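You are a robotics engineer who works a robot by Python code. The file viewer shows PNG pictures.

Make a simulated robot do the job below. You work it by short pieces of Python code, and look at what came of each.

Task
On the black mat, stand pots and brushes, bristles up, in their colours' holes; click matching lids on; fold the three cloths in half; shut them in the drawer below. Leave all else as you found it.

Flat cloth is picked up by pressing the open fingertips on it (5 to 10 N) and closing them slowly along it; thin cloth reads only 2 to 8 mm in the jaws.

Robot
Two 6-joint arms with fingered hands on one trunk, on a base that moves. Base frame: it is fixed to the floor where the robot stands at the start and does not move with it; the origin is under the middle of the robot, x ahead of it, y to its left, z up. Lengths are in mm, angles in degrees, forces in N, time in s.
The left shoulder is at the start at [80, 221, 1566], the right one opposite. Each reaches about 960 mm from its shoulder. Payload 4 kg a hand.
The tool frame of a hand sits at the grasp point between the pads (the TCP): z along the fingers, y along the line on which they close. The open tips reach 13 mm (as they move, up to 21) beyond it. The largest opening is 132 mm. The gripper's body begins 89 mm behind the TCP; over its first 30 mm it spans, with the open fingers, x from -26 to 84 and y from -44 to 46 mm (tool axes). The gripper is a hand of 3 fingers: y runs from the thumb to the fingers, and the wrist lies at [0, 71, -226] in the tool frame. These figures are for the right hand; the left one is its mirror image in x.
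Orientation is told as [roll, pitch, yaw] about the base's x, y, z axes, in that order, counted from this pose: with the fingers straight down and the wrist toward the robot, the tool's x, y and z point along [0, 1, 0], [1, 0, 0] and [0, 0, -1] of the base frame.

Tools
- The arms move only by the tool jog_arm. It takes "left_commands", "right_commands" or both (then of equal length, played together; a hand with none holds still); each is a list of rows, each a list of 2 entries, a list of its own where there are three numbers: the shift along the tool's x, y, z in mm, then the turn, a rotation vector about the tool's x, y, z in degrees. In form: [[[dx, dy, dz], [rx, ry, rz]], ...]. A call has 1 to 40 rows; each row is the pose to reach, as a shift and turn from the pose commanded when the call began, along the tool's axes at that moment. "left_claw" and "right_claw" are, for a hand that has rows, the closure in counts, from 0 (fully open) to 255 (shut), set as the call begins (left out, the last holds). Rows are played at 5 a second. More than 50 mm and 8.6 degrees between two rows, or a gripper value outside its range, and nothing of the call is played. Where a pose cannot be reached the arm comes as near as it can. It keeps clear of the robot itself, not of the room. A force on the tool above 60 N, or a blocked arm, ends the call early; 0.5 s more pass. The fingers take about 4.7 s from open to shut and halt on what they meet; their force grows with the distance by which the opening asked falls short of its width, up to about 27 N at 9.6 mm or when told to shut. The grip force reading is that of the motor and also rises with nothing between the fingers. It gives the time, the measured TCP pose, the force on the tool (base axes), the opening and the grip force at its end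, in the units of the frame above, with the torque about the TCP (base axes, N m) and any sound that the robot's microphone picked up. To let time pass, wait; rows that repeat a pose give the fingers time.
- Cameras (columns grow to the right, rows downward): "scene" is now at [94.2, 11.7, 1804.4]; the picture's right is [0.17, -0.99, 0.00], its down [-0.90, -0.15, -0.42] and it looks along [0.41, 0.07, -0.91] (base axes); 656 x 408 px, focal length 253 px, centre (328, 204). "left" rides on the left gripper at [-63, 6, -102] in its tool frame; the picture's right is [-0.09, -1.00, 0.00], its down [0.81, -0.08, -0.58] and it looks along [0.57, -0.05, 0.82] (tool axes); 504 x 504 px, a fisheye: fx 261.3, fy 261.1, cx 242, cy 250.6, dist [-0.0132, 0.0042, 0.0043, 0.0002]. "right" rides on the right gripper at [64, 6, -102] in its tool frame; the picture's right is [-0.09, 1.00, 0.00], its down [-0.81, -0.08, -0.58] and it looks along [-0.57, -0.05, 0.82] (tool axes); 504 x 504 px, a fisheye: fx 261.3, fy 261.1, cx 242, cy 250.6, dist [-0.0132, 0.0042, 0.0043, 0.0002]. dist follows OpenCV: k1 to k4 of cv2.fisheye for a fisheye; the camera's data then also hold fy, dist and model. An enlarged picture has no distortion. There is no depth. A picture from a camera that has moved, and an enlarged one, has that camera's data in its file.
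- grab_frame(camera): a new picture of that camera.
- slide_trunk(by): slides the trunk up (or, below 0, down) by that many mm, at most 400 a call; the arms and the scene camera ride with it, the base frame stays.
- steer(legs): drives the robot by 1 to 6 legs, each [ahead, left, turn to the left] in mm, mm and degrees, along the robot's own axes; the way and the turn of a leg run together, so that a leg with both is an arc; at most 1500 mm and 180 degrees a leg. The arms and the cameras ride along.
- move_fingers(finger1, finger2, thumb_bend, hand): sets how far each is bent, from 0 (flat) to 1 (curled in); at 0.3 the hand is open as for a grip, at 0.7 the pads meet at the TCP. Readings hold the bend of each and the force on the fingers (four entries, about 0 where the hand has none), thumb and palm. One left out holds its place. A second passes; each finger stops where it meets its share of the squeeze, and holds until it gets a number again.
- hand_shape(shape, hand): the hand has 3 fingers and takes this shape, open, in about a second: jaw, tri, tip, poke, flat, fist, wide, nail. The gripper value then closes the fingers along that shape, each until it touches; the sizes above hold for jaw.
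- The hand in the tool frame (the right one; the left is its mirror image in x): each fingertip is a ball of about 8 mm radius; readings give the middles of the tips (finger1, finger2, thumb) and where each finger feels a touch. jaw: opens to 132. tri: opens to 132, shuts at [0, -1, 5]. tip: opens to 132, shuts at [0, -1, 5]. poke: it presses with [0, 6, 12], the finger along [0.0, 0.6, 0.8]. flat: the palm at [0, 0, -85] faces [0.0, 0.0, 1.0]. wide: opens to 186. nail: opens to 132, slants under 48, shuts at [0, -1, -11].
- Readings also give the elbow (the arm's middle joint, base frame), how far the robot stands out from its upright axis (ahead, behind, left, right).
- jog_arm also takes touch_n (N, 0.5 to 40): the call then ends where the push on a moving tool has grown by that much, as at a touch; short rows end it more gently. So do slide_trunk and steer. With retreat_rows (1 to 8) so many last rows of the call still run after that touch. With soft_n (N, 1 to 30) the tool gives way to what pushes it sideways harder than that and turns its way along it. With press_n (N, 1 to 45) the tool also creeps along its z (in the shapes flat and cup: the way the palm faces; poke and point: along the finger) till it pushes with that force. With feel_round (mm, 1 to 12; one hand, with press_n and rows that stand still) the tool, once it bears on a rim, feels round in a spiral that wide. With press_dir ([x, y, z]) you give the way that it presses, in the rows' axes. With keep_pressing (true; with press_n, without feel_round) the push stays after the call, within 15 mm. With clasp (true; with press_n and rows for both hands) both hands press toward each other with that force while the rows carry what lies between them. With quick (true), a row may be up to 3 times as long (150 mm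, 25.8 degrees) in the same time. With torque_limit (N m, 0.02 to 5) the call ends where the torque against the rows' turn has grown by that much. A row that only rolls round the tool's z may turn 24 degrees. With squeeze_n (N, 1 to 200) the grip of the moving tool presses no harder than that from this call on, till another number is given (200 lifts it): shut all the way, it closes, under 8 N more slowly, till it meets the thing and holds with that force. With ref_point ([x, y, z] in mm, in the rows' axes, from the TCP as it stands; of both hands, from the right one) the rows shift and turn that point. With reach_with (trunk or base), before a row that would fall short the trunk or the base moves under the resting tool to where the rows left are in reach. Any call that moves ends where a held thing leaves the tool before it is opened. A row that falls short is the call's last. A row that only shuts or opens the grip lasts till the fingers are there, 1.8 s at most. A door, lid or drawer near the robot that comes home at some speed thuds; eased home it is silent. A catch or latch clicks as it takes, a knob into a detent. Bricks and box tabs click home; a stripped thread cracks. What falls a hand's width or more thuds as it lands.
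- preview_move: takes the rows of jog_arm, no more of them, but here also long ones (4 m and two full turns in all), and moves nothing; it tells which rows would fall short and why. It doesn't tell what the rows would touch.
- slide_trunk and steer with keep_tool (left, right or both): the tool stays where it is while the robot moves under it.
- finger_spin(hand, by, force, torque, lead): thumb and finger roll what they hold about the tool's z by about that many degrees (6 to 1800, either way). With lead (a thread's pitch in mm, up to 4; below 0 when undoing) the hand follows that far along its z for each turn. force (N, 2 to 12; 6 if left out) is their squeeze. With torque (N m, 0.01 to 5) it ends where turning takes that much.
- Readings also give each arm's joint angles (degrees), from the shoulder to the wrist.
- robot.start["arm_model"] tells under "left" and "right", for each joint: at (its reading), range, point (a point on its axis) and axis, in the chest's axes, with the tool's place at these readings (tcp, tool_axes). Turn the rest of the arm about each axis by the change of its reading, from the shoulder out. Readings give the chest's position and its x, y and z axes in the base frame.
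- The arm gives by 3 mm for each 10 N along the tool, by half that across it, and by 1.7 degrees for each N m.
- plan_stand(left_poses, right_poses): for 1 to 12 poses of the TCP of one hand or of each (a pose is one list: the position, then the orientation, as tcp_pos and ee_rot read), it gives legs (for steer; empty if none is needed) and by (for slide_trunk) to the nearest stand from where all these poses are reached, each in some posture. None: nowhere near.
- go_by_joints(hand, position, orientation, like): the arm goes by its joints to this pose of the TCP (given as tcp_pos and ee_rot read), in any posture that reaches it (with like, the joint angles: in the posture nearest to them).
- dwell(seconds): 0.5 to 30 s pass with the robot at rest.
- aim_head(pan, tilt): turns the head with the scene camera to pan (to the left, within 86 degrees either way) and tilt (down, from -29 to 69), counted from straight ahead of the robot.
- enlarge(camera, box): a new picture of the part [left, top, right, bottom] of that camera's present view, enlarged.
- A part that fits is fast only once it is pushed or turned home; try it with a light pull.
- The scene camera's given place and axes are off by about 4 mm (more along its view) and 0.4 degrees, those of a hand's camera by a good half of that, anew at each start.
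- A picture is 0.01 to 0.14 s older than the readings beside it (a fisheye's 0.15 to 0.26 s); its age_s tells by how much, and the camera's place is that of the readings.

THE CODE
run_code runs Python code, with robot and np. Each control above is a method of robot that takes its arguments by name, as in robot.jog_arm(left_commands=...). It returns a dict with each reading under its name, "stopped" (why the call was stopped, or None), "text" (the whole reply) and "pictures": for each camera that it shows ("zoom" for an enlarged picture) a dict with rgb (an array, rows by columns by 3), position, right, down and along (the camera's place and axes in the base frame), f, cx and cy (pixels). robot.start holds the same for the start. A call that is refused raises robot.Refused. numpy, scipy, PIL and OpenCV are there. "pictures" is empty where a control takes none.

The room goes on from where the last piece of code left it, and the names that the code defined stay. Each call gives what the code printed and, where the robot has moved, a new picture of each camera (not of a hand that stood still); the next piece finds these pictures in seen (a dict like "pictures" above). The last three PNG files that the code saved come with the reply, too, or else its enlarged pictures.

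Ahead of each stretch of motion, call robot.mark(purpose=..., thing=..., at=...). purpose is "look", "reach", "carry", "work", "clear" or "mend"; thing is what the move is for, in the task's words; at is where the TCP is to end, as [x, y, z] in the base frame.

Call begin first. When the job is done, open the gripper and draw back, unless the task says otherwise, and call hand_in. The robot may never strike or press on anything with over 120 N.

Request:
begin()

```text
The code runs in /workdir/runs/start0.
time_s: 0.0
left_tcp_pos: [375.2, 316.3, 801.9]
left_ee_rot: [-0.1, 0.1, 0.0]
left_force: [0.0, 0.0, 0.0]
left_torque: [0.0, 0.0, 0.0]
left_gripper_width: 132.0
left_gripper_force: 0.0
left_shape: jaw
left_bend: [0.3, 0.3, 0.3]
left_finger forces: [0.0, 0.1, 0.0, 0.0, 0.1, 0.1]
left_fingertips: [[-11.6, 74.0, 5.3], [10.7, 73.9, 4.7], [0.7, -74.4, 3.6]]
left_joint angles: [14.6, 5.9, 0.0, 61.2, -9.7, -105.9, -14.0]
left_elbow: [154.0, 240.0, 1197.0]
right_tcp_pos: [416.0, 8.1, 888.3]
right_ee_rot: [0.0, 0.0, 0.0]
right_force: [0.0, 0.0, 0.0]
right_torque: [0.0, 0.0, 0.0]
right_gripper_width: 132.0
right_gripper_force: 0.1
right_shape: jaw
right_bend: [0.3, 0.3, 0.3]
right_finger forces: [0.0, 0.0, 0.0, 0.1, 0.1, 0.1]
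right_fingertips: [[12.3, 74.1, 5.0], [-11.5, 73.5, 5.4], [-0.6, -74.9, 3.2]]
right_joint angles: [-29.4, 15.2, 0.0, 64.4, 20.2, -114.3, 32.0]
right_elbow: [196.9, -155.0, 1214.0]
trunk travel left (down, up): [-818.0, 22.0]
robot x, y, heading: [1.5, -0.6, 0.1]
stands out: [550.0, 290.0, 360.0, 320.0]
chest position: [3.3, 1.2, 1565.8]
chest axes: [[1.0, 0.0, -0.0021], [0.0, 1.0, -0.0008], [0.0021, 0.0008, 1.0]]
head pan, tilt: [9.7, 65.3]
at 0 s; pictures: scene, right, left
```

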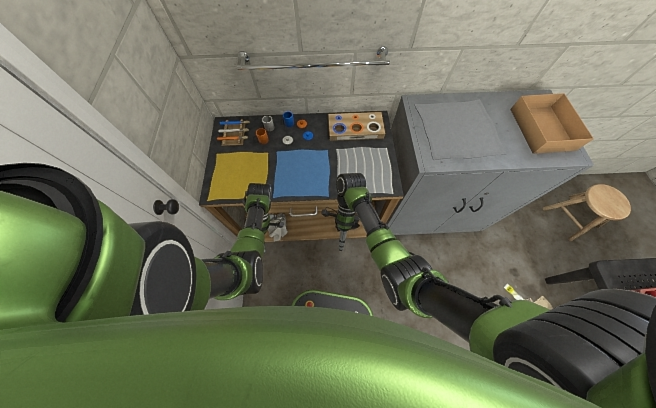

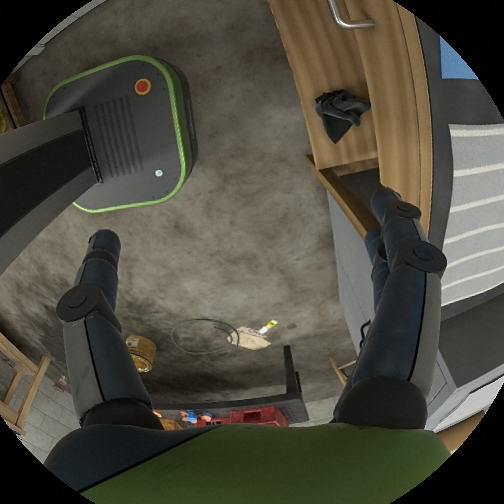

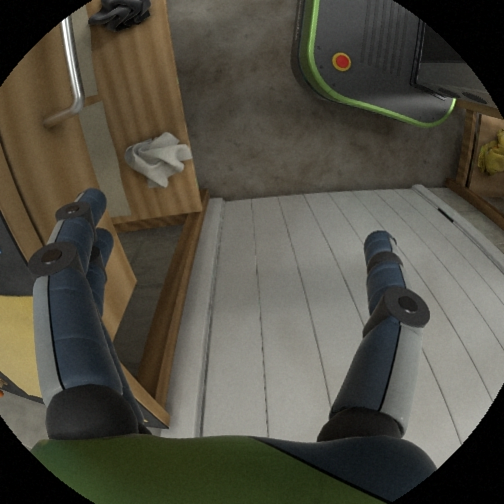

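```python
import numpy as np, cv2
from PIL import Image
print(robot.start.keys())
print(robot.start['arm_model'])
for k,v in robot.start['pictures'].items():
    print(k,{kk:vv for kk,vv in v.items() if kk!='rgb'})
r1=robot.enlarge(camera='scene',box=[190,90,420,250])
r2=robot.enlarge(camera='scene',box=[210,100,320,160])
r3=robot.enlarge(camera='scene',box=[295,100,405,160])
print(r1['text'])
for r in (r1,r2,r3):
    print({kk:vv for kk,vv in r['pictures']['zoom'].items() if kk!='rgb'}, r['pictures']['zoom']['rgb'].shape)
```

```text
dict_keys(['stopped', 'text', 'time_s', 'left_tcp_pos', 'left_ee_rot', 'left_force', 'left_torque', 'left_gripper_width', 'left_gripper_force', 'left_shape', 'left_bend', 'left_finger forces', 'left_fingertips', 'left_joint angles', 'left_elbow', 'right_tcp_pos', 'right_ee_rot', 'right_force', 'right_torque', 'right_gripper_width', 'right_gripper_force', 'right_shape', 'right_bend', 'right_finger forces', 'right_fingertips', 'right_joint angles', 'right_elbow', 'trunk travel left (down, up)', 'robot x, y, heading', 'stands out', 'chest position', 'chest axes', 'head pan, tilt', 'pictures', 'arm_model'])
{'left': {'at': [14.61, 5.89, 0.0, 61.19, -9.7, -105.94, -13.99], 'range': [[-107.0, 107.0], [-66.0, 124.0], [0.0, 0.0], [2.0, 147.0], [-164.0, 164.0], [-115.0, 115.0], [-172.0, 172.0]], 'point': [[76.6, 219.6, 104.1], [76.8, 219.7, 0.5], [88.2, 222.7, -111.4], [151.3, 239.2, -368.5], [234.7, 260.9, -445.9], [442.2, 315.0, -536.0], [397.3, 315.0, -589.7]], 'axis': [[-0.0021, -0.0008, 1.0], [0.2522, -0.9677, -0.0002], [0.0, 0.0, 0.0], [0.2522, -0.9677, -0.0002], [-0.8921, -0.2326, 0.3875], [0.1854, -0.9703, -0.1555], [0.6413, -0.0004, 0.7673]], 'slides': [False, False, False, False, False, False, False], 'tcp': [371.9, 315.1, -761.7], 'tool_axes':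 [[0.0001, 1.0, 0.0004], [1.0, -0.0001, 0.002], [0.002, 0.0004, -1.0]]}, 'right': {'at': [-29.43, 15.18, 0.0, 64.45, 20.25, -114.26, 32.04], 'range': [[-107.0, 107.0], [-66.0, 124.0], [0.0, 0.0], [2.0, 147.0], [-164.0, 164.0], [-115.0, 115.0], [-172.0, 172.0]], 'point': [[76.6, -222.1, 103.7], [76.8, -222.0, 0.1], [102.7, -207.5, -108.4], [194.9, -155.5, -351.6], [282.8, -105.9, -408.4], [482.2, 6.5, -449.8], [437.4, 6.6, -503.6]], 'axis': [[0.0021, 0.0008, -1.0], [0.4914, -0.8709, 0.0004], [0.0, 0.0, 0.0], [0.4914, -0.8709, 0.0004], [0.8571, 0.4835, -0.178], [0.4074, -0.8475, -0.3403], [-0.6397, 0.0011, -0.7686]], 'slides': [False, False, False, False, False, False, False], 'tcp': [412.4, 6.8, -675.7], 'tool_axes': [[0.0004, 1.0, 0.0011], [1.0, -0.0004, 0.0041], [0.0041, 0.0011, -1.0]]}}
scene {'position': array([  94.2,   11.7, 1804.4]), 'right': array([ 1.688e-01, -9.857e-01,  4.000e-04]), 'down': array([-0.8961, -0.1536, -0.4164]), 'along': array([ 0.4105,  0.0699, -0.9092]), 'f': 253.2, 'cx': 328.0, 'cy': 204.0, 'age_s': 0.034}
right {'position': array([421.9,  72. , 990.4]), 'right': array([ 9.957e-01, -9.340e-02, -4.000e-04]), 'down': array([-0.0761, -0.8148,  0.5747]), 'along': array([-0.054 , -0.5722, -0.8183]), 'f': 261.3, 'cx': 242.0, 'cy': 250.6, 'fy': 261.1, 'dist': array([-0.0132,  0.0042,  0.0043,  0.0002]), 'model': 'fisheye', 'age_s': 0.243}
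left {'position': array([381.9, 252.9, 904. ]), 'right': array([-0.9957, -0.0923,  0.0024]), 'down': array([-0.074 ,  0.8147,  0.5752]), 'along': array([-0.0551,  0.5726, -0.818 ]), 'f': 261.3, 'cx': 242.0, 'cy': 250.6, 'fy': 261.1, 'dist': array([-0.0132,  0.0042,  0.0043,  0.0002]), 'model': 'fisheye', 'age_s': 0.211}
2.55 times; it has an f, cx and cy of its own
{'position': array([  94.2,   11.7, 1804.4]), 'right': array([ 1.688e-01, -9.857e-01,  4.000e-04]), 'down': array([-0.8961, -0.1536, -0.4164]), 'along': array([ 0.4105,  0.0699, -0.9092]), 'f': 645.7, 'cx': 386.6, 'cy': 290.7, 'age_s': 0.034} (408, 656, 3)
{'position': array([  94.2,   11.7, 1804.4]), 'right': array([ 1.688e-01, -9.857e-01,  4.000e-04]), 'down': array([-0.8961, -0.1536, -0.4164]), 'along': array([ 0.4105,  0.0699, -0.9092]), 'f': 1510.2, 'cx': 703.7, 'cy': 645.3, 'age_s': 0.034} (408, 656, 3)
{'position': array([  94.2,   11.7, 1804.4]), 'right': array([ 1.688e-01, -9.857e-01,  4.000e-04]), 'down': array([-0.8961, -0.1536, -0.4164]), 'along': array([ 0.4105,  0.0699, -0.9092]), 'f': 1510.2, 'cx': 196.8, 'cy': 645.3, 'age_s': 0.034} (408, 656, 3)
at 0 s; pictures: 002_zoom.png, 003_zoom.png, 004_zoom.png
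```

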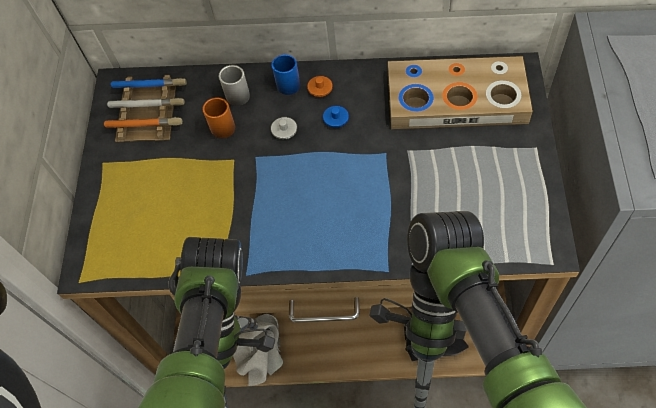

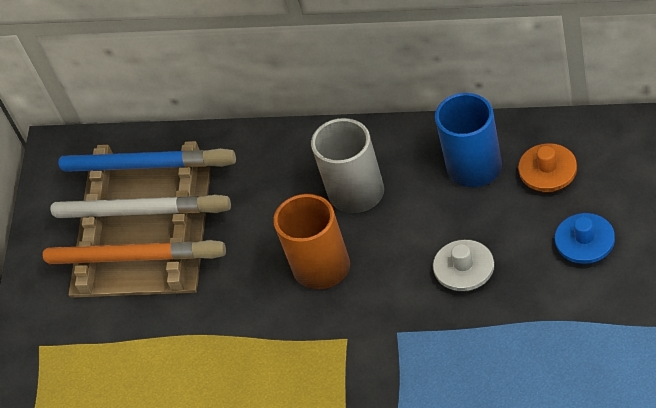

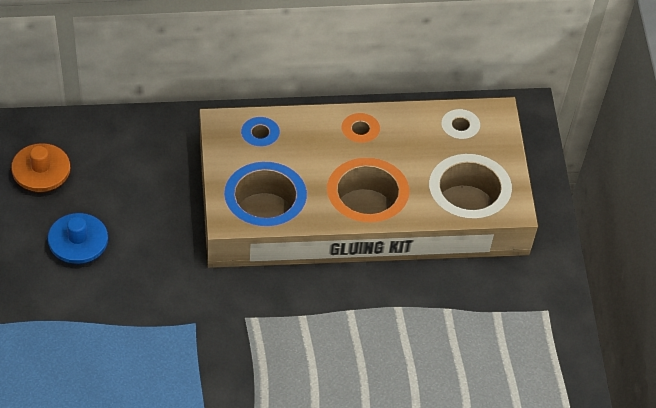

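```python
helpers = r'''
import numpy as np, cv2
from PIL import Image
from scipy.spatial.transform import Rotation as Rot
np.set_printoptions(precision=1, suppress=True, linewidth=200)
def camR(p): 
    M=np.array([p['right'],p['down'],p['along']],float).T
    U,S,Vt=np.linalg.svd(M); return U@Vt
def ray(p,u,v):
    if p.get('model')=='fisheye':
        K=np.array([[p['f'],0,p['cx']],[0,p['fy'],p['cy']],[0,0,1.]])
        x=(u-p['cx'])/p['f']; y=(v-p['cy'])/p['fy']; td=np.hypot(x,y); k=p['dist']; t=td
        for _ in range(20):
            fv=t*(1+k[0]*t**2+k[1]*t**4+k[2]*t**6+k[3]*t**8)-td
            df=1+3*k[0]*t**2+5*k[1]*t**4+7*k[2]*t**6+9*k[3]*t**8
            t-=fv/df
        d=np.array([np.sin(t)*x/max(td,1e-9),np.sin(t)*y/max(td,1e-9),np.cos(t)])
    else:
        d=np.array([(u-p['cx'])/p['f'],(v-p['cy'])/p['f'],1.])
    d=camR(p)@d
    return np.array(p['position'],float), d/np.linalg.norm(d)
def onz(p,u,v,z):
    o,d=ray(p,u,v); return o+d*(z-o[2])/d[2]
def onplane(p,u,v,P0,n):
    o,d=ray(p,u,v); n=np.array(n,float); return o+d*((np.array(P0)-o)@n)/(d@n)
def proj(p,P):
    P=np.array(P,float); q=(P-np.array(p['position']))@camR(p)
    if p.get('model')=='fisheye':
        r=np.hypot(q[...,0],q[...,1]); t=np.arctan2(r,q[...,2]); k=p['dist']
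        td=t*(1+k[0]*t**2+k[1]*t**4+k[2]*t**6+k[3]*t**8); r=np.maximum(r,1e-9)
        return np.stack([p['cx']+p['f']*td*q[...,0]/r, p['cy']+p['fy']*td*q[...,1]/r],-1)
    return np.stack([p['cx']+p['f']*q[...,0]/q[...,2], p['cy']+p['f']*q[...,1]/q[...,2]],-1)
def tri(*obs):
    A=np.zeros((3,3)); b=np.zeros(3); rs=[]
    for p,u,v in obs:
        o,d=ray(p,u,v); M=np.eye(3)-np.outer(d,d); A+=M; b+=M@o; rs.append((o,M))
    X=np.linalg.solve(A,b)
    return X,[round(float(np.linalg.norm(M@(X-o))),1) for o,M in rs]
def zoom(cam,box):
    return robot.enlarge(camera=cam,box=[int(b) for b in box])['pictures']['zoom']
def save(img,name,s=1):
    if isinstance(img,dict): img=img['rgb']
    im=Image.fromarray(np.ascontiguousarray(img).astype(np.uint8))
    if s!=1: im=im.resize((int(im.width*s),int(im.height*s)),Image.LANCZOS)
    im.save(name)
def ortho(p,z,x0,x1,y0,y1,s=2.0,grid=0):
    # top-down view; picture up = +x, left = +y
    xs=x1-(np.arange(int((x1-x0)*s))+.5)/s; ys=y1-(np.arange(int((y1-y0)*s))+.5)/s
    X,Y=np.meshgrid(xs,ys,indexing='ij'); P=np.stack([X,Y,np.full_like(X,z)],-1)
    uv=proj(p,P).astype(np.float32)
    im=cv2.remap(np.ascontiguousarray(p['rgb']),uv[...,0],uv[...,1],cv2.INTER_CUBIC)
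    if grid:
        ov=im.copy()
        for x in np.arange(np.ceil(x0/grid)*grid,x1,grid):
            r=int((x1-x)*s); cv2.line(ov,(0,r),(im.shape[1],r),(0,255,0),1); cv2.putText(im,str(int(x)),(2,r-2),0,0.4,(255,255,0),1); cv2.putText(ov,str(int(x)),(2,r-2),0,0.4,(255,255,0),1)
        for y in np.arange(np.ceil(y0/grid)*grid,y1,grid):
            c=int((y1-y)*s); cv2.line(ov,(c,0),(c,im.shape[0]),(0,255,0),1); cv2.putText(im,str(int(y)),(c+2,12),0,0.4,(255,255,0),1); cv2.putText(ov,str(int(y)),(c+2,12),0,0.4,(255,255,0),1)
        im=cv2.addWeighted(im,0.7,ov,0.3,0)
    return im
R0=np.array([[0,1,0],[1,0,0],[0,0,-1.]]).T
def rpy2R(rpy): return Rot.from_euler('xyz',rpy,degrees=True).as_matrix()@R0
def R2rpy(R): return Rot.from_matrix(R@R0.T).as_euler('xyz',degrees=True)
'''
open('helpers.py','w').write(helpers); exec(helpers)
S0=robot.start['pictures']
zs={}
zs['dr']=zoom('scene',[250,185,360,253])
zs['R']=zoom('right',[330,0,504,174])
zs['L']=zoom('left',[0,0,200,200])
save(zs['dr'],'a.png',1.5);save(zs['R'],'b.png',1.5);save(zs['L'],'c.png',1.5)
```

```text
at 0 s; pictures: a.png, b.png, c.png
```

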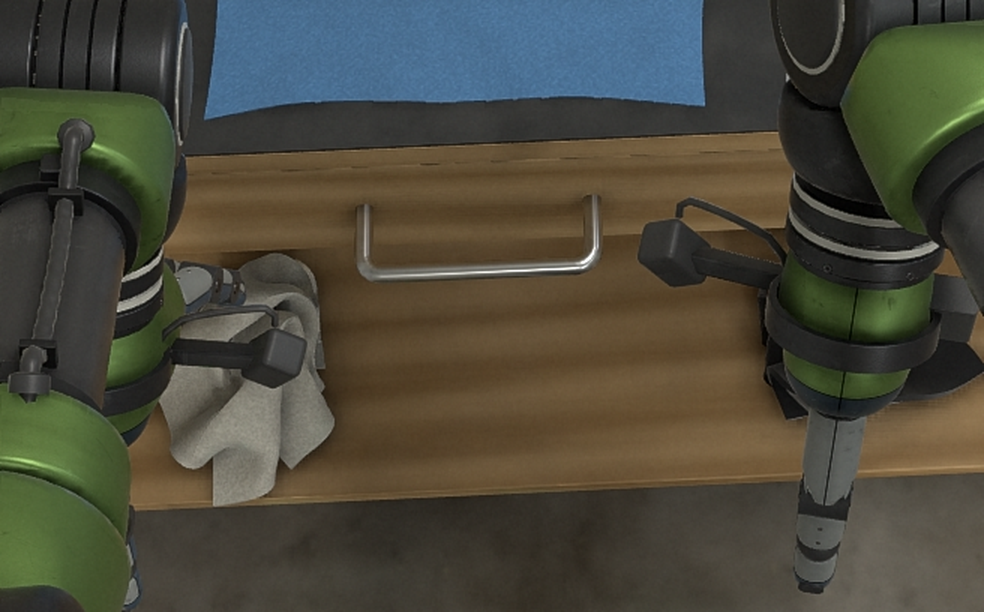

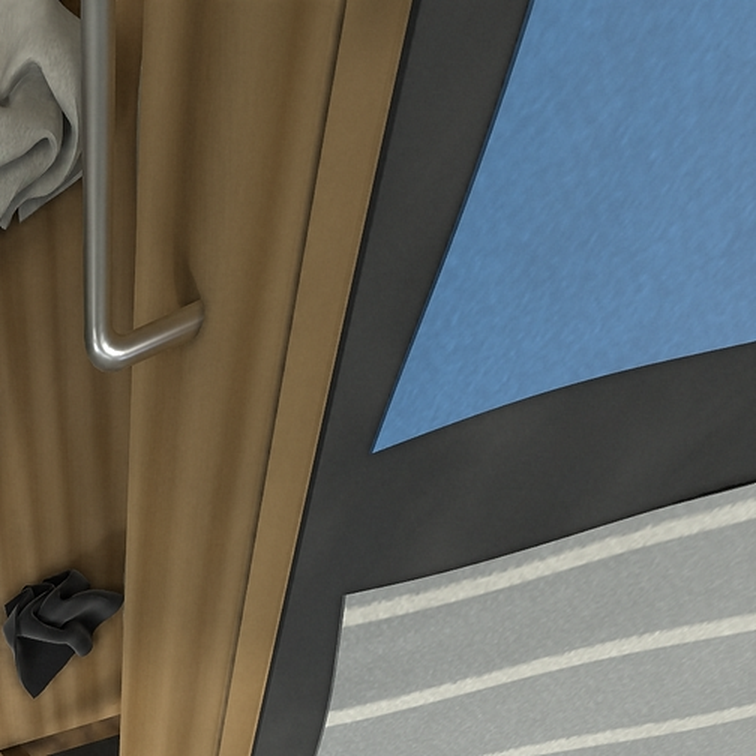

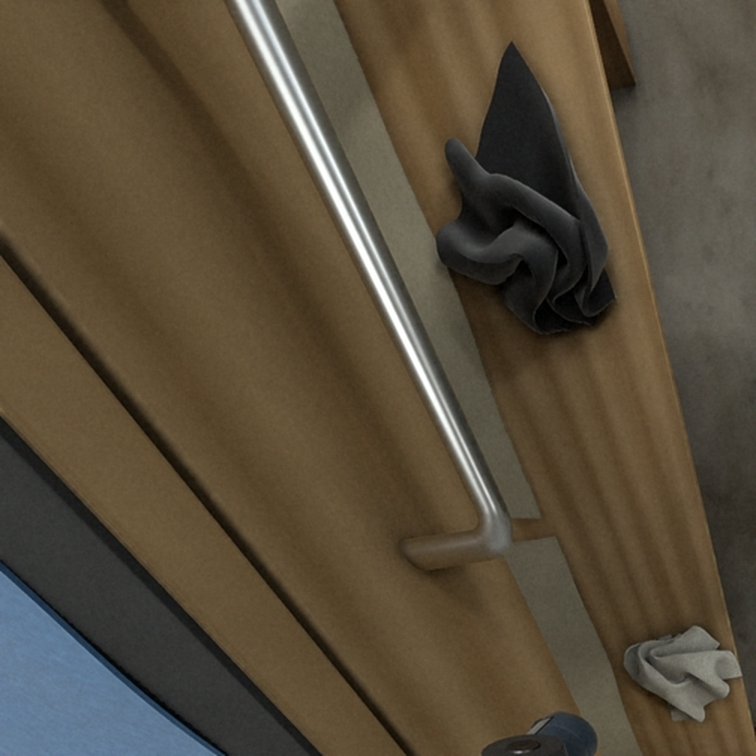

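```python
k=1/1.5
print('blue corner',tri((zs['dr'],705*k,106*k),(zs['R'],373*k,453*k)))
print('handle R',tri((zs['dr'],592*k,266*k),(zs['R'],104*k,354*k)))
print('handle R root',tri((zs['dr'],592*k,198*k),(zs['R'],200*k,315*k)))
print('handle L',tri((zs['dr'],369*k,271*k),(zs['L'],495*k,536*k)))
print('handle L root',tri((zs['dr'],363*k,208*k),(zs['L'],408*k,553*k)))
zs['Y']=zoom('left',[0,230,200,430])
zs['R2']=zoom('right',[350,100,504,330])
zs['cl']=zoom('scene',[196,140,306,208]); zs['cr']=zoom('scene',[300,140,410,208])
save(zs['Y'],'a.png',1.5);save(zs['cl'],'b.png',1.5);save(zs['cr'],'c.png',1.5)
```

```text
blue corner (array([577.6,  91.8, 812. ]), [1.3, 1.3])
handle R (array([511.7, 136.2, 753.1]), [2.8, 2.8])
handle R root (array([546. , 142.7, 753.1]), [0.7, 0.7])
handle L (array([501.4, 256.2, 722.6]), [4.5, 4.5])
handle L root (array([530.2, 264.6, 732.1]), [3.4, 3.4])
at 0 s; pictures: a.png, b.png, c.png
```

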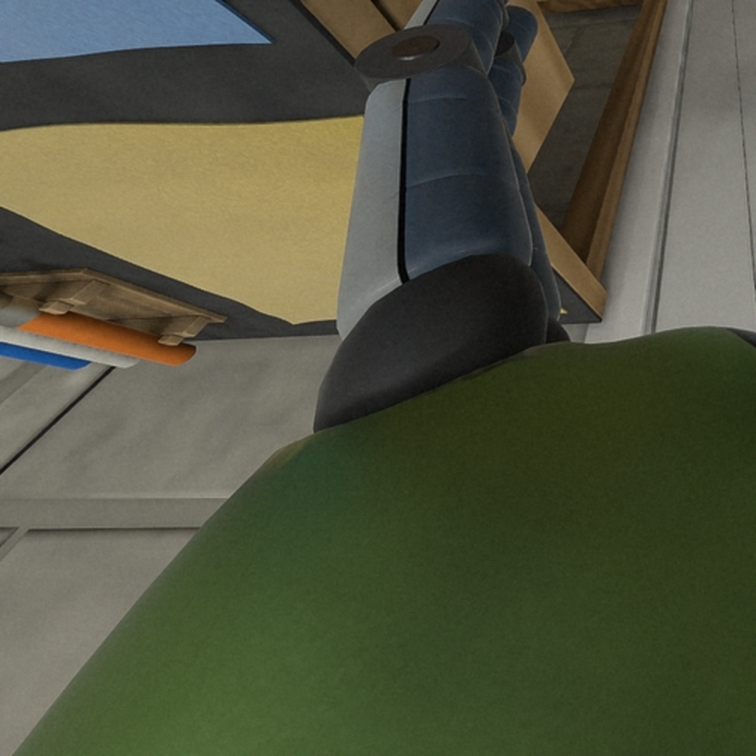

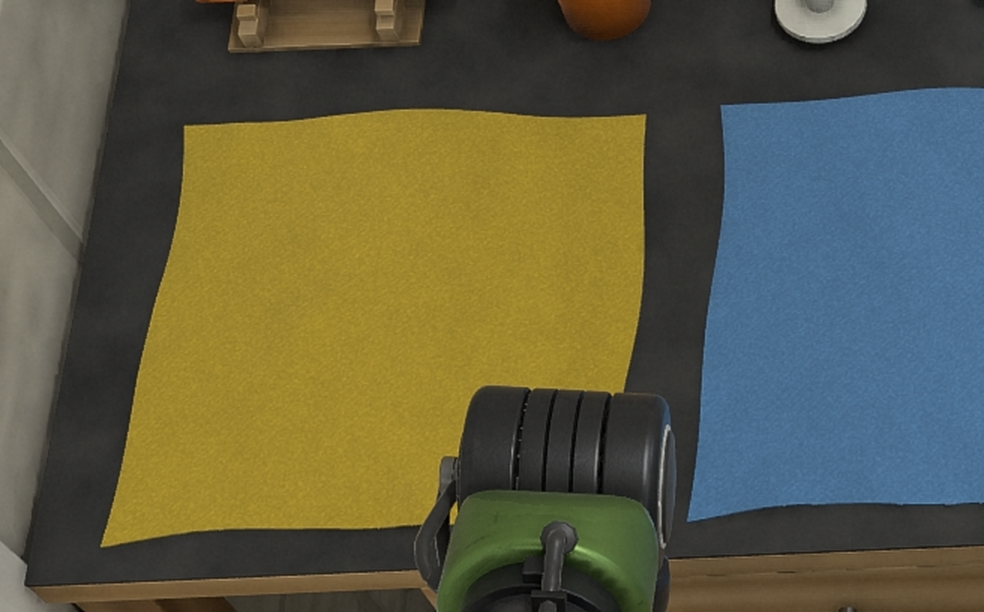

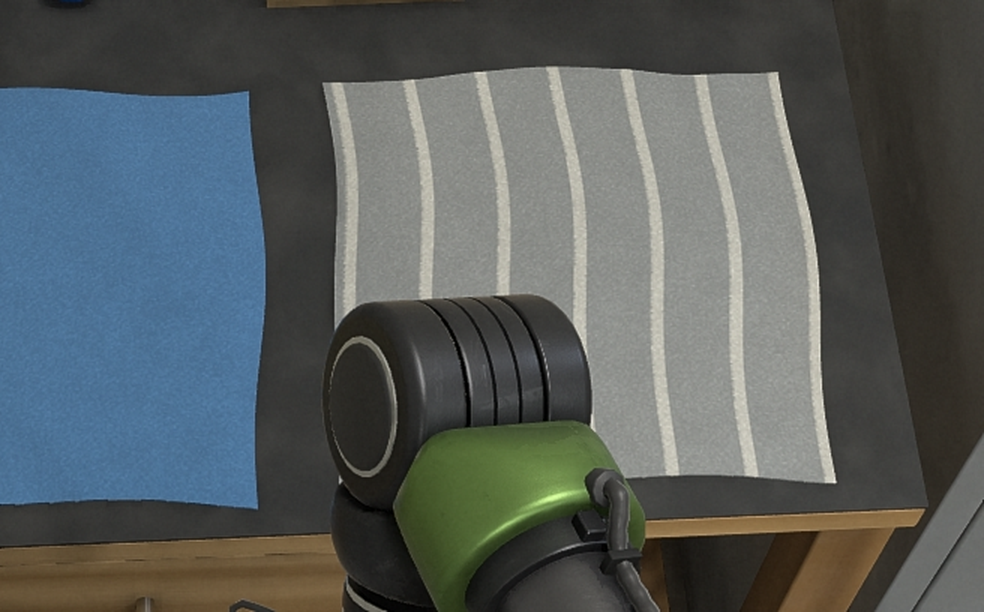

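```python
print('blue NL',tri((zs['cl'],688*k,521*k),(zs['Y'],273*k,43*k)))
print('yel FL',tri((zs['cl'],184*k,126*k),(zs['Y'],292*k,323*k)))
print('mat NL',tri((zs['cl'],25*k,587*k),(zs['Y'],604*k,319*k)))
print('rack NL',tri((zs['cl'],229*k,50*k),(zs['Y'],226*k,319*k)))
Z=r1['pictures']['zoom']
save(ortho(Z,820,480,1100,-250,700,1.3,50),'a.png')
save(zs['R2'],'b.png',1.5)
```

```text
blue NL (array([530. , 332.6, 809.4]), [2.6, 2.6])
yel FL (array([713.9, 654.8, 807.8]), [1.0, 1.0])
mat NL (array([446.7, 640.3, 802.5]), [1.4, 1.4])
rack NL (array([764.8, 648.9, 807.6]), [0.2, 0.2])
at 0 s; pictures: a.png, b.png
```

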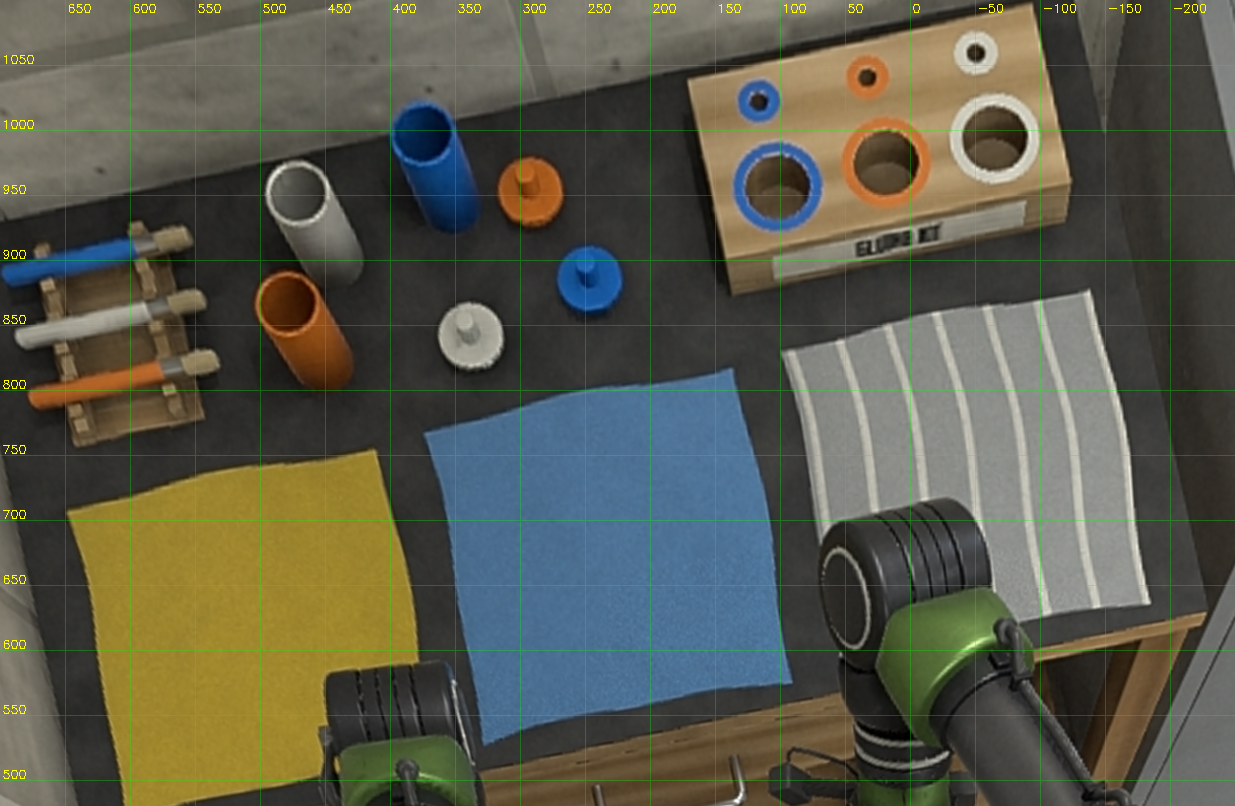

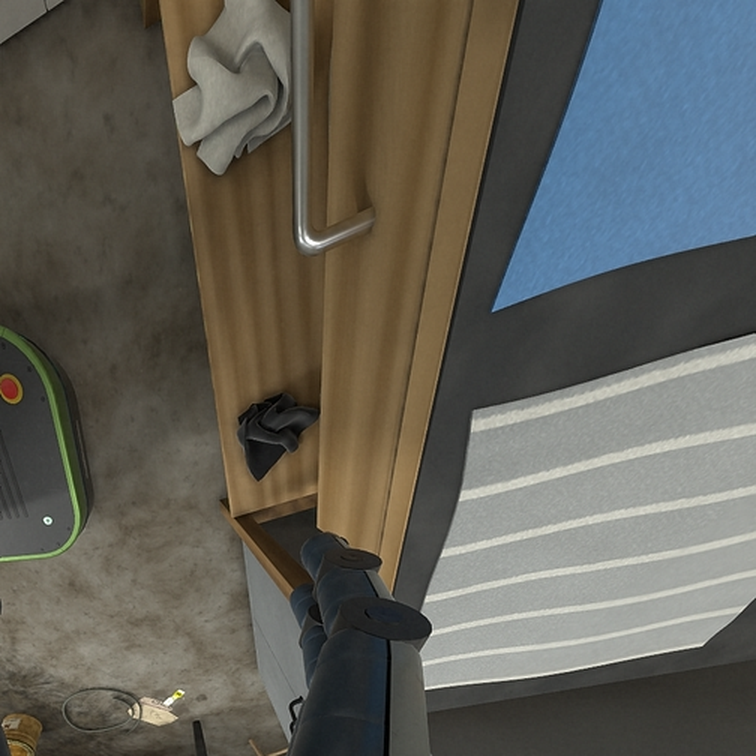

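```python
ZM=809.
pts={'matNL':(zs['cl'],25*k,587*k),'matNR':(zs['cr'],927*k,508*k),'matFL':(r2['pictures']['zoom'],30,126),'matFR':(r3['pictures']['zoom'],551,88)}
C={n:onz(*v,ZM) for n,v in pts.items()}
for n in C: print(n,C[n])
d=(C['matNL']-C['matNR']); print(np.degrees(np.arctan2(-d[0],d[1])),np.linalg.norm(d))
d=(C['matFL']-C['matFR']); print(np.degrees(np.arctan2(-d[0],d[1])),np.linalg.norm(d))
d=(C['matFL']-C['matNL']); print(np.degrees(np.arctan2(d[1],d[0])),np.linalg.norm(d))
d=(C['matFR']-C['matNR']); print(np.degrees(np.arctan2(d[1],d[0])),np.linalg.norm(d))
zs['wide']=zoom('scene',[100,20,460,244])
zs['rt']=zoom('scene',[360,60,656,260])
save(zs['wide'],'a.png',2);save(zs['rt'],'b.png',1.5)
```

```text
matNL [442.9 636.2 809. ]
matNR [ 634.9 -232.4  809. ]
matFL [930.  742.4 809. ]
matFR [1123.  -126.1  809. ]
12.463318217657555 889.52144442306
12.527462077348234 889.6783288896767
12.30433140718981 498.5726842408878
12.286719257834001 499.56915164098035
at 0 s; pictures: a.png, b.png
```

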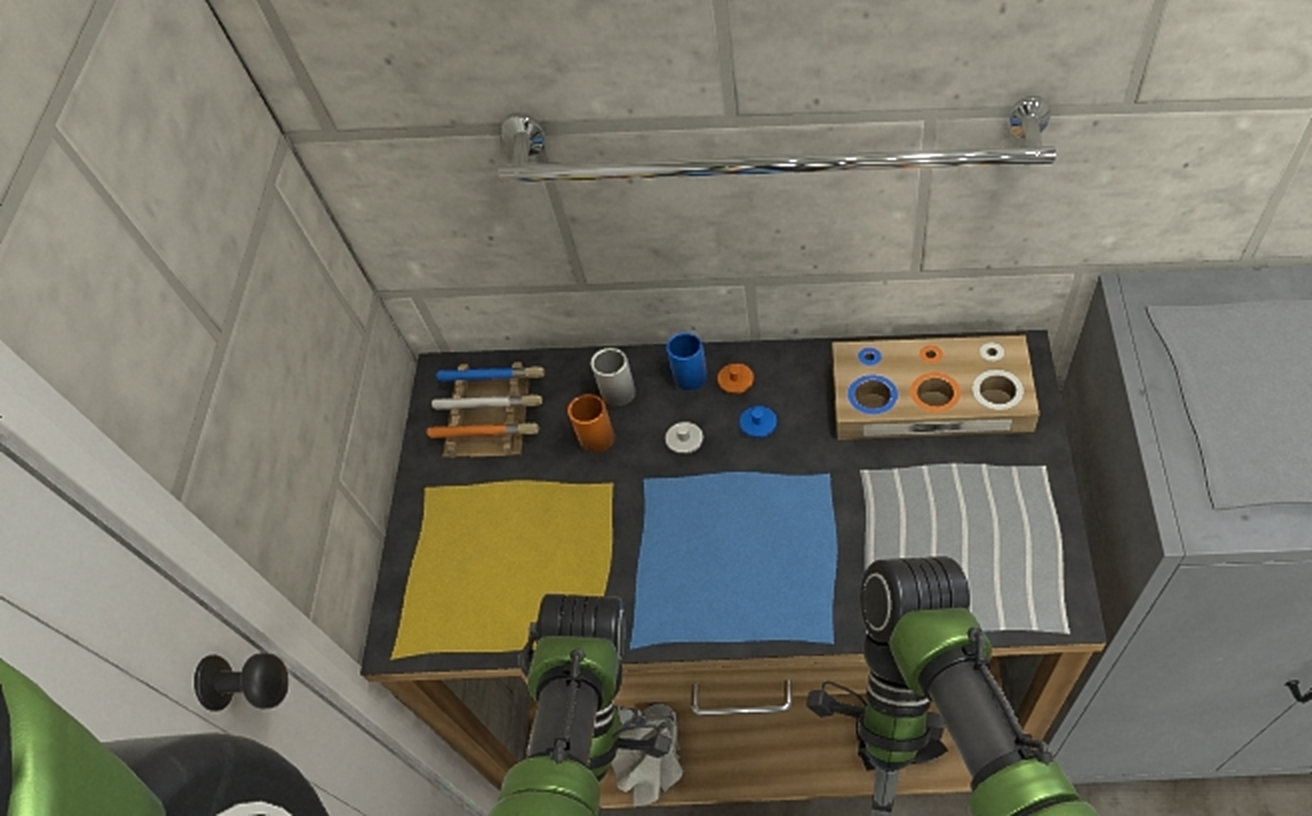

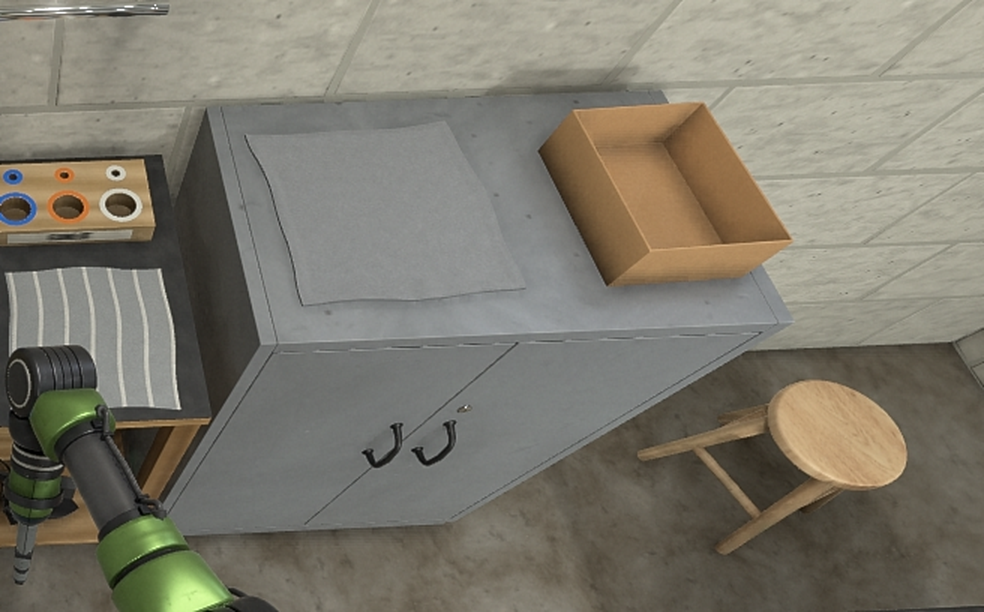

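```python
TH=np.radians(12.4); O=np.array([538.9,201.9,0]); RB=Rot.from_euler('z',TH).as_matrix()
def B(P): return (np.array(P,float)-O)@RB      # world->bench
def W(p): return np.array(p,float)@RB.T+O
U_=RB[:,0]; V_=RB[:,1]
w=zs['wide']; h=0.5
for uw in (505,520):
    print('wall',uw)
    for n,(a,b) in dict(railL=(523,133),railR=(1029,117),corner1=(283,133),corner2=(379,295),cab=(1101,278)).items():
        print(n,B(onplane(w,a*h,b*h,W([uw,0,0]),U_)))
for vw in (455,470):
    for n,(a,b) in dict(knobbase=(213,683),frame=(0,342),frame2=(362,672)).items():
        print(n,B(onplane(w,a*h,b*h,W([0,vw,0]),V_)))
for z in (1000,1050): print('cab front',B(onz(w,1166*h,556*h,z)))
print('cab floor',B(onz(w,1045*h,782*h,0)))
print('robot',B([1.5,-.6,0]), 'left',B(robot.start['left_tcp_pos']),'right',B(robot.start['right_tcp_pos']))
# base outline from right cam
for a,b in [(190,150),(180,100),(165,62),(178,200),(76,208)]:
    print('base',[onz(S0['right'],a,b,z) for z in (150,250)])
print('door floor', [B(onz(S0['left'],a,b,0)) for a,b in [(225,200),(410,188)]])
print('leg floor', B(onz(S0['left'],205,192,0)), B(onz(S0['right'],308,157,0)))
```

```text
wall 505
railL [ 505.   204.4 1123.9]
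railR [ 505.  -358.3 1124.5]
corner1 [ 505.   462.6 1132.3]
corner2 [505. 458. 907.]
cab [ 505.  -501.2  894.3]
wall 520
railL [ 520.   208.9 1113.5]
railR [ 520.  -362.4 1114.1]
corner1 [ 520.   471.1 1122.1]
corner2 [520.  466.4 893.3]
cab [ 520.  -507.5  880.4]
knobbase [-110.4  455.  1036.4]
frame [  17.4  455.  1324.3]
frame2 [ 14.3 455.  787.2]
knobbase [-100.4  470.  1015.2]
frame [  31.   470.  1311.1]
frame2 [ 27.7 470.  759.2]
cab front [   4.5 -454.4 1000. ]
cab front [ -25.3 -431.7 1050. ]
cab floor [  79.5 -554.2    0. ]
robot [-568.3  -82.4    0. ] left [-135.3  146.9  801.9] right [-161.6 -162.9  888.3]
base [array([ 235. , -100.2,  150. ]), array([257.2, -79.7, 250. ])]
base [array([228.3,  71.1, 150. ]), array([251.3,  71.2, 250. ])]
base [array([198.3, 206.5, 150. ]), array([224.9, 190.5, 250. ])]
base [array([ 159.8, -274.6,  150. ]), array([ 191. , -233.4,  250. ])]
base [array([-289.4, -240.4,  150. ]), array([-204.8, -203.2,  250. ])]
door floor [array([-31.2, 475. ,   0. ]), array([-811.8,  482. ,    0. ])]
leg floor [ 37.9 431.9   0. ] [  27.6 -416.4    0. ]
at 0 s; pictures: none, as the robot has not moved
```

```python
kin = r'''
from scipy.optimize import least_squares
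AM=robot.start['arm_model']
JI=[0,1,3,4,5,6]
def fk_chest(side,q,allp=False):
    m=AM[side]; R=np.eye(3); t=np.zeros(3); pts=[]
    for i in range(7):
        p=np.array(m['point'][i]); pts.append(R@p+t)
        if i==2: continue
        a=np.array(m['axis'][i]); a=a/np.linalg.norm(a)
        Ri=Rot.from_rotvec(a*np.radians(q[i]-m['at'][i])).as_matrix()
        t=t+R@(p-Ri@p); R=R@Ri
    P=R@np.array(m['tcp'])+t; T=R@np.array(m['tool_axes']).T
    return (P,T,pts) if allp else (P,T)
def ik(side,Pc,Tc,q0):
    rg=np.array(AM[side]['range'])[JI]
    def f(x):
        q=np.zeros(7); q[JI]=x; P,T=fk_chest(side,q)
        return np.r_[P-Pc, 200*Rot.from_matrix(T@Tc.T).as_rotvec()]
    x0=np.clip(np.array(q0,float)[JI],rg[:,0]+.01,rg[:,1]-.01)
    s=least_squares(f,x0,bounds=(rg[:,0],rg[:,1]),xtol=1e-6,ftol=1e-6,max_nfev=60)
    q=np.zeros(7); q[JI]=s.x
    return q,np.linalg.norm(s.fun)
def avgzoom(cam,box,n=6):
    ps=[zoom(cam,box) for _ in range(n)]
    p=dict(ps[0]); p['rgb']=np.mean([q['rgb'].astype(float) for q in ps],0).astype(np.uint8); return p
def circ(c,r,n=72,ax=None):
    a=np.linspace(0,2*np.pi,n); 
    if ax is None: e1,e2=np.array([1.,0,0]),np.array([0,1.,0])
    else:
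        ax=np.array(ax,float)/np.linalg.norm(ax); e1=np.cross(ax,[0.3,0.5,0.81]); e1/=np.linalg.norm(e1); e2=np.cross(ax,e1)
    return np.array(c)+r*(np.cos(a)[:,None]*e1+np.sin(a)[:,None]*e2)
def draw(p,curves,s=2,col=(0,255,0),crop=None):
    im=cv2.resize(np.ascontiguousarray(p['rgb']),None,fx=s,fy=s,interpolation=cv2.INTER_CUBIC)
    for c in curves:
        uv=(proj(p,np.atleast_2d(c))+0.5*PO)*s-0.5
        if len(uv)==1: cv2.drawMarker(im,tuple(int(round(x)) for x in uv[0]),col,cv2.MARKER_CROSS,10,1)
        else: cv2.polylines(im,[np.round(uv*16).astype(np.int32)],False,col,1,cv2.LINE_AA,4)
    if crop is not None: im=im[int(crop[1]*s):int(crop[3]*s),int(crop[0]*s):int(crop[2]*s)]
    return im
PO=1
'''
open('kin.py','w').write(kin); exec(kin)
A1=avgzoom('scene',[210,100,320,160],4); A2=avgzoom('scene',[295,100,405,160],4)
save(A1,'a.png',2); save(A2,'b.png',2)
```

```text
at 0 s; pictures: a.png, b.png
```

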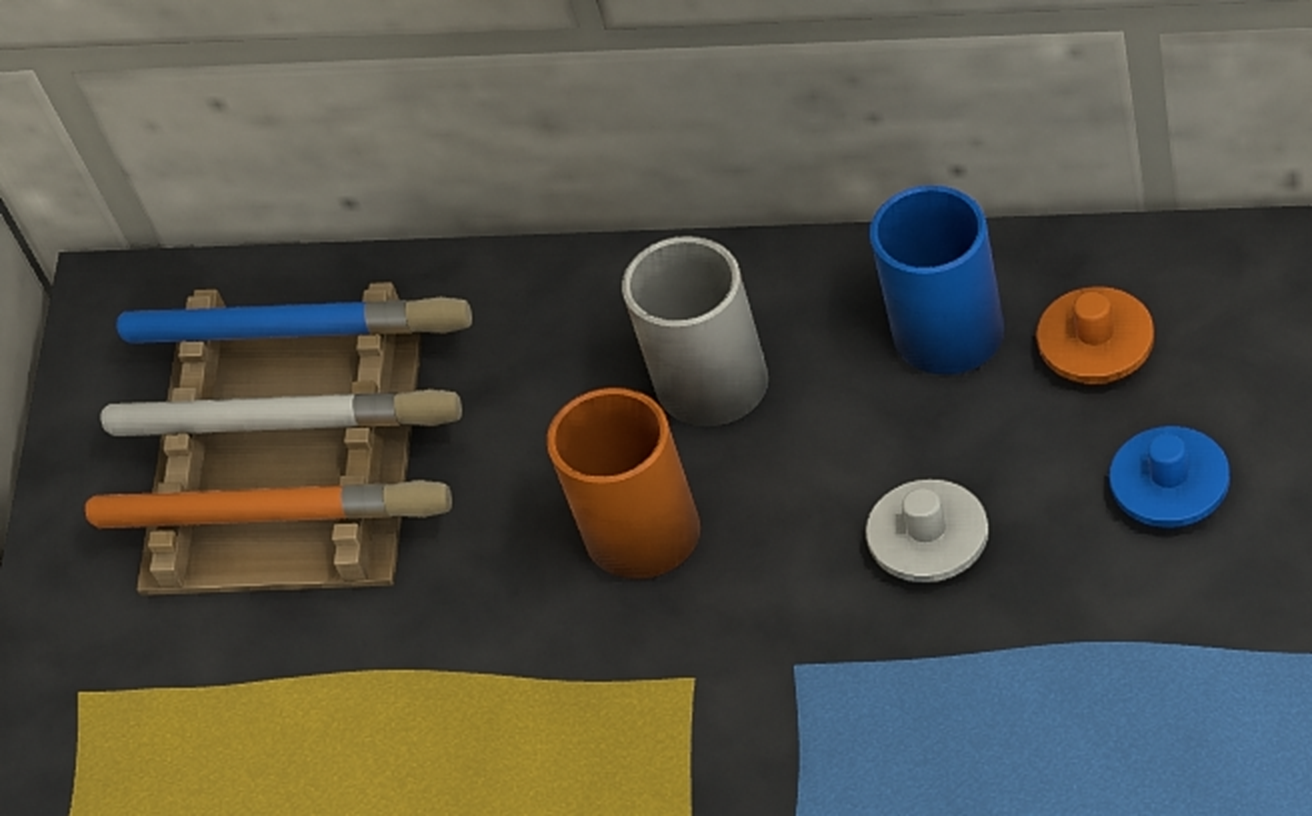

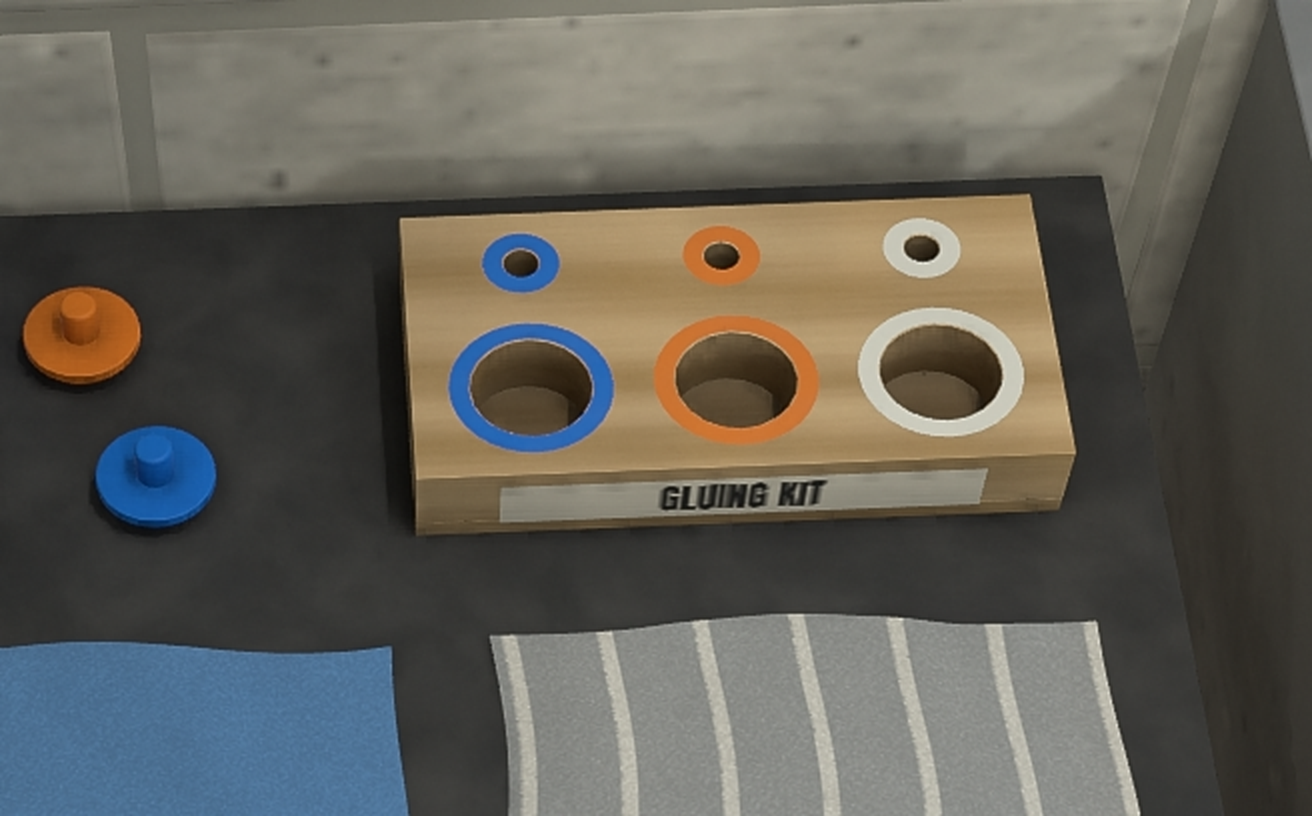

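```python
def bz(p,a,b,z,s=2): return B(onz(p,a/s,b/s,z))
# holder height from front corners
for (top,bot) in [((416,479),(417,535)),((1075,451),(1060,508))]:
    b0=bz(A2,*bot,ZM); t=B(onplane(A2,top[0]/2,top[1]/2,W(b0),U_)); print('holder',b0,t)
for zt in (851,):
    for n,c in dict(b=(531,387),o=(736,380),w=(941,372),bs=(520,263),os=(721,256),ws=(921,248),FL=(400,219),FR=(1030,194)).items(): print(n,bz(A2,*c,zt))
    print('big hole',bz(A2,470,387,zt)-bz(A2,592,387,zt),'small',bz(A2,503,263,zt)-bz(A2,538,263,zt))
# pots
for n,(top,lft,rgt,botfront) in dict(o=((608,435),(547,437),(670,433),(643,577)),w=((682,281),(622,283),(742,279),(712,424)),b=((929,229),(870,231),(988,227),(950,373))).items():
    bf=bz(A1,*botfront,ZM); t=B(onplane(A1,top[0]/2,top[1]/2,W(bf+[22,0,0]),U_)); print(n,bf,t,bz(A1,*lft,t[2])-bz(A1,*rgt,t[2]))
for n,(c,kt,l,r) in dict(w=((927,526),(921,501),(866,528),(988,524)),o=((1095,331),(1092,304),(1037,333),(1154,329)),b=((1170,473),(1167,446),(1110,475),(1230,471))).items():
    cc=bz(A1,*c,ZM+12); print('lid',n,cc,B(onplane(A1,kt[0]/2,kt[1]/2,W(cc),U_)),bz(A1,*l,ZM+12)-bz(A1,*r,ZM+12))
for n,(a,b,c) in dict(b=((117,328),(365,318),(472,314)),w=((101,421),(354,411),(462,407)),o=((85,512),(342,502),(452,498))).items():
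    print('brush',n,[bz(A1,*x,ZM+30) for x in (a,b,c)])
print('rack',bz(A1,138,595,ZM),bz(A1,393,585,ZM))
for n,cs,p in (('yel',[(184,126),(647,114),(101,547)],zs['cl']),('blue',[(721,105),(688,521)],zs['cl']),('blue',[(249,91),(258,509)],zs['cr']),('str',[(323,83),(778,72),(836,483)],zs['cr'])):
    print(n,[bz(p,*c,ZM+1,1.5) for c in cs])
```

```text
holder [ 319.6 -137.5  809. ] [ 319.6 -136.9  843.7]
holder [ 321.1 -402.4  809. ] [ 321.1 -401.4  844.1]
b [ 357.8 -185.   851. ]
o [ 357.6 -267.8  851. ]
w [ 357.8 -350.8  851. ]
bs [ 422.9 -184.8  851. ]
os [ 422.8 -267.7  851. ]
ws [ 423.3 -350.5  851. ]
FL [ 448.9 -136.6  851. ]
FR [ 450.4 -399.4  851. ]
big hole [ 2.3 49.   0. ] small [ 0.7 14.4  0. ]
o [313.3 183.4 809. ] [335.3 184.6 868.9] [ 0.3 48.   0. ]
w [391.  159.2 809. ] [413.  160.  868.4] [ 0.1 48.1  0. ]
b [413.6  60.5 809. ] [435.6  61.2 868.6] [ 0.1 47.8 -0. ]
lid w [324.   66.7 821. ] [324.   66.8 836.5] [ 0.3 49.3  0. ]
lid o [422.6  -1.7 821. ] [422.6  -1.9 836.8] [ 0.1 49.   0. ]
lid b [346.4 -32.  821. ] [346.4 -32.  837.5] [ 0.2 49.   0. ]
brush b [array([426.5, 398.7, 839. ]), array([427.1, 297.3, 839. ]), array([427.2, 253.4, 839. ])]
brush w [array([378. , 398.8, 839. ]), array([378.4, 297. , 839. ]), array([378.4, 253.5, 839. ])]
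brush o [array([332. , 399.1, 839. ]), array([332.2, 297.3, 839. ]), array([332.2, 253.6, 839. ])]
rack [313.8 387.2 809. ] [314.  284.5 809. ]
yel [array([265.9, 404.3, 810. ]), array([262.2, 159.2, 810. ]), array([ 18.8, 410.9, 810. ])]
blue [array([266.2, 120.1, 810. ]), array([ 19.6, 126.9, 810. ])]
blue [array([ 264. , -124.5,  810. ]), array([  14.7, -117.3,  810. ])]
str [array([ 267.3, -164.4,  810. ]), array([ 263.2, -409.1,  810. ]), array([  15.7, -402. ,  810. ])]
at 0 s; pictures: none, as the robot has not moved
```

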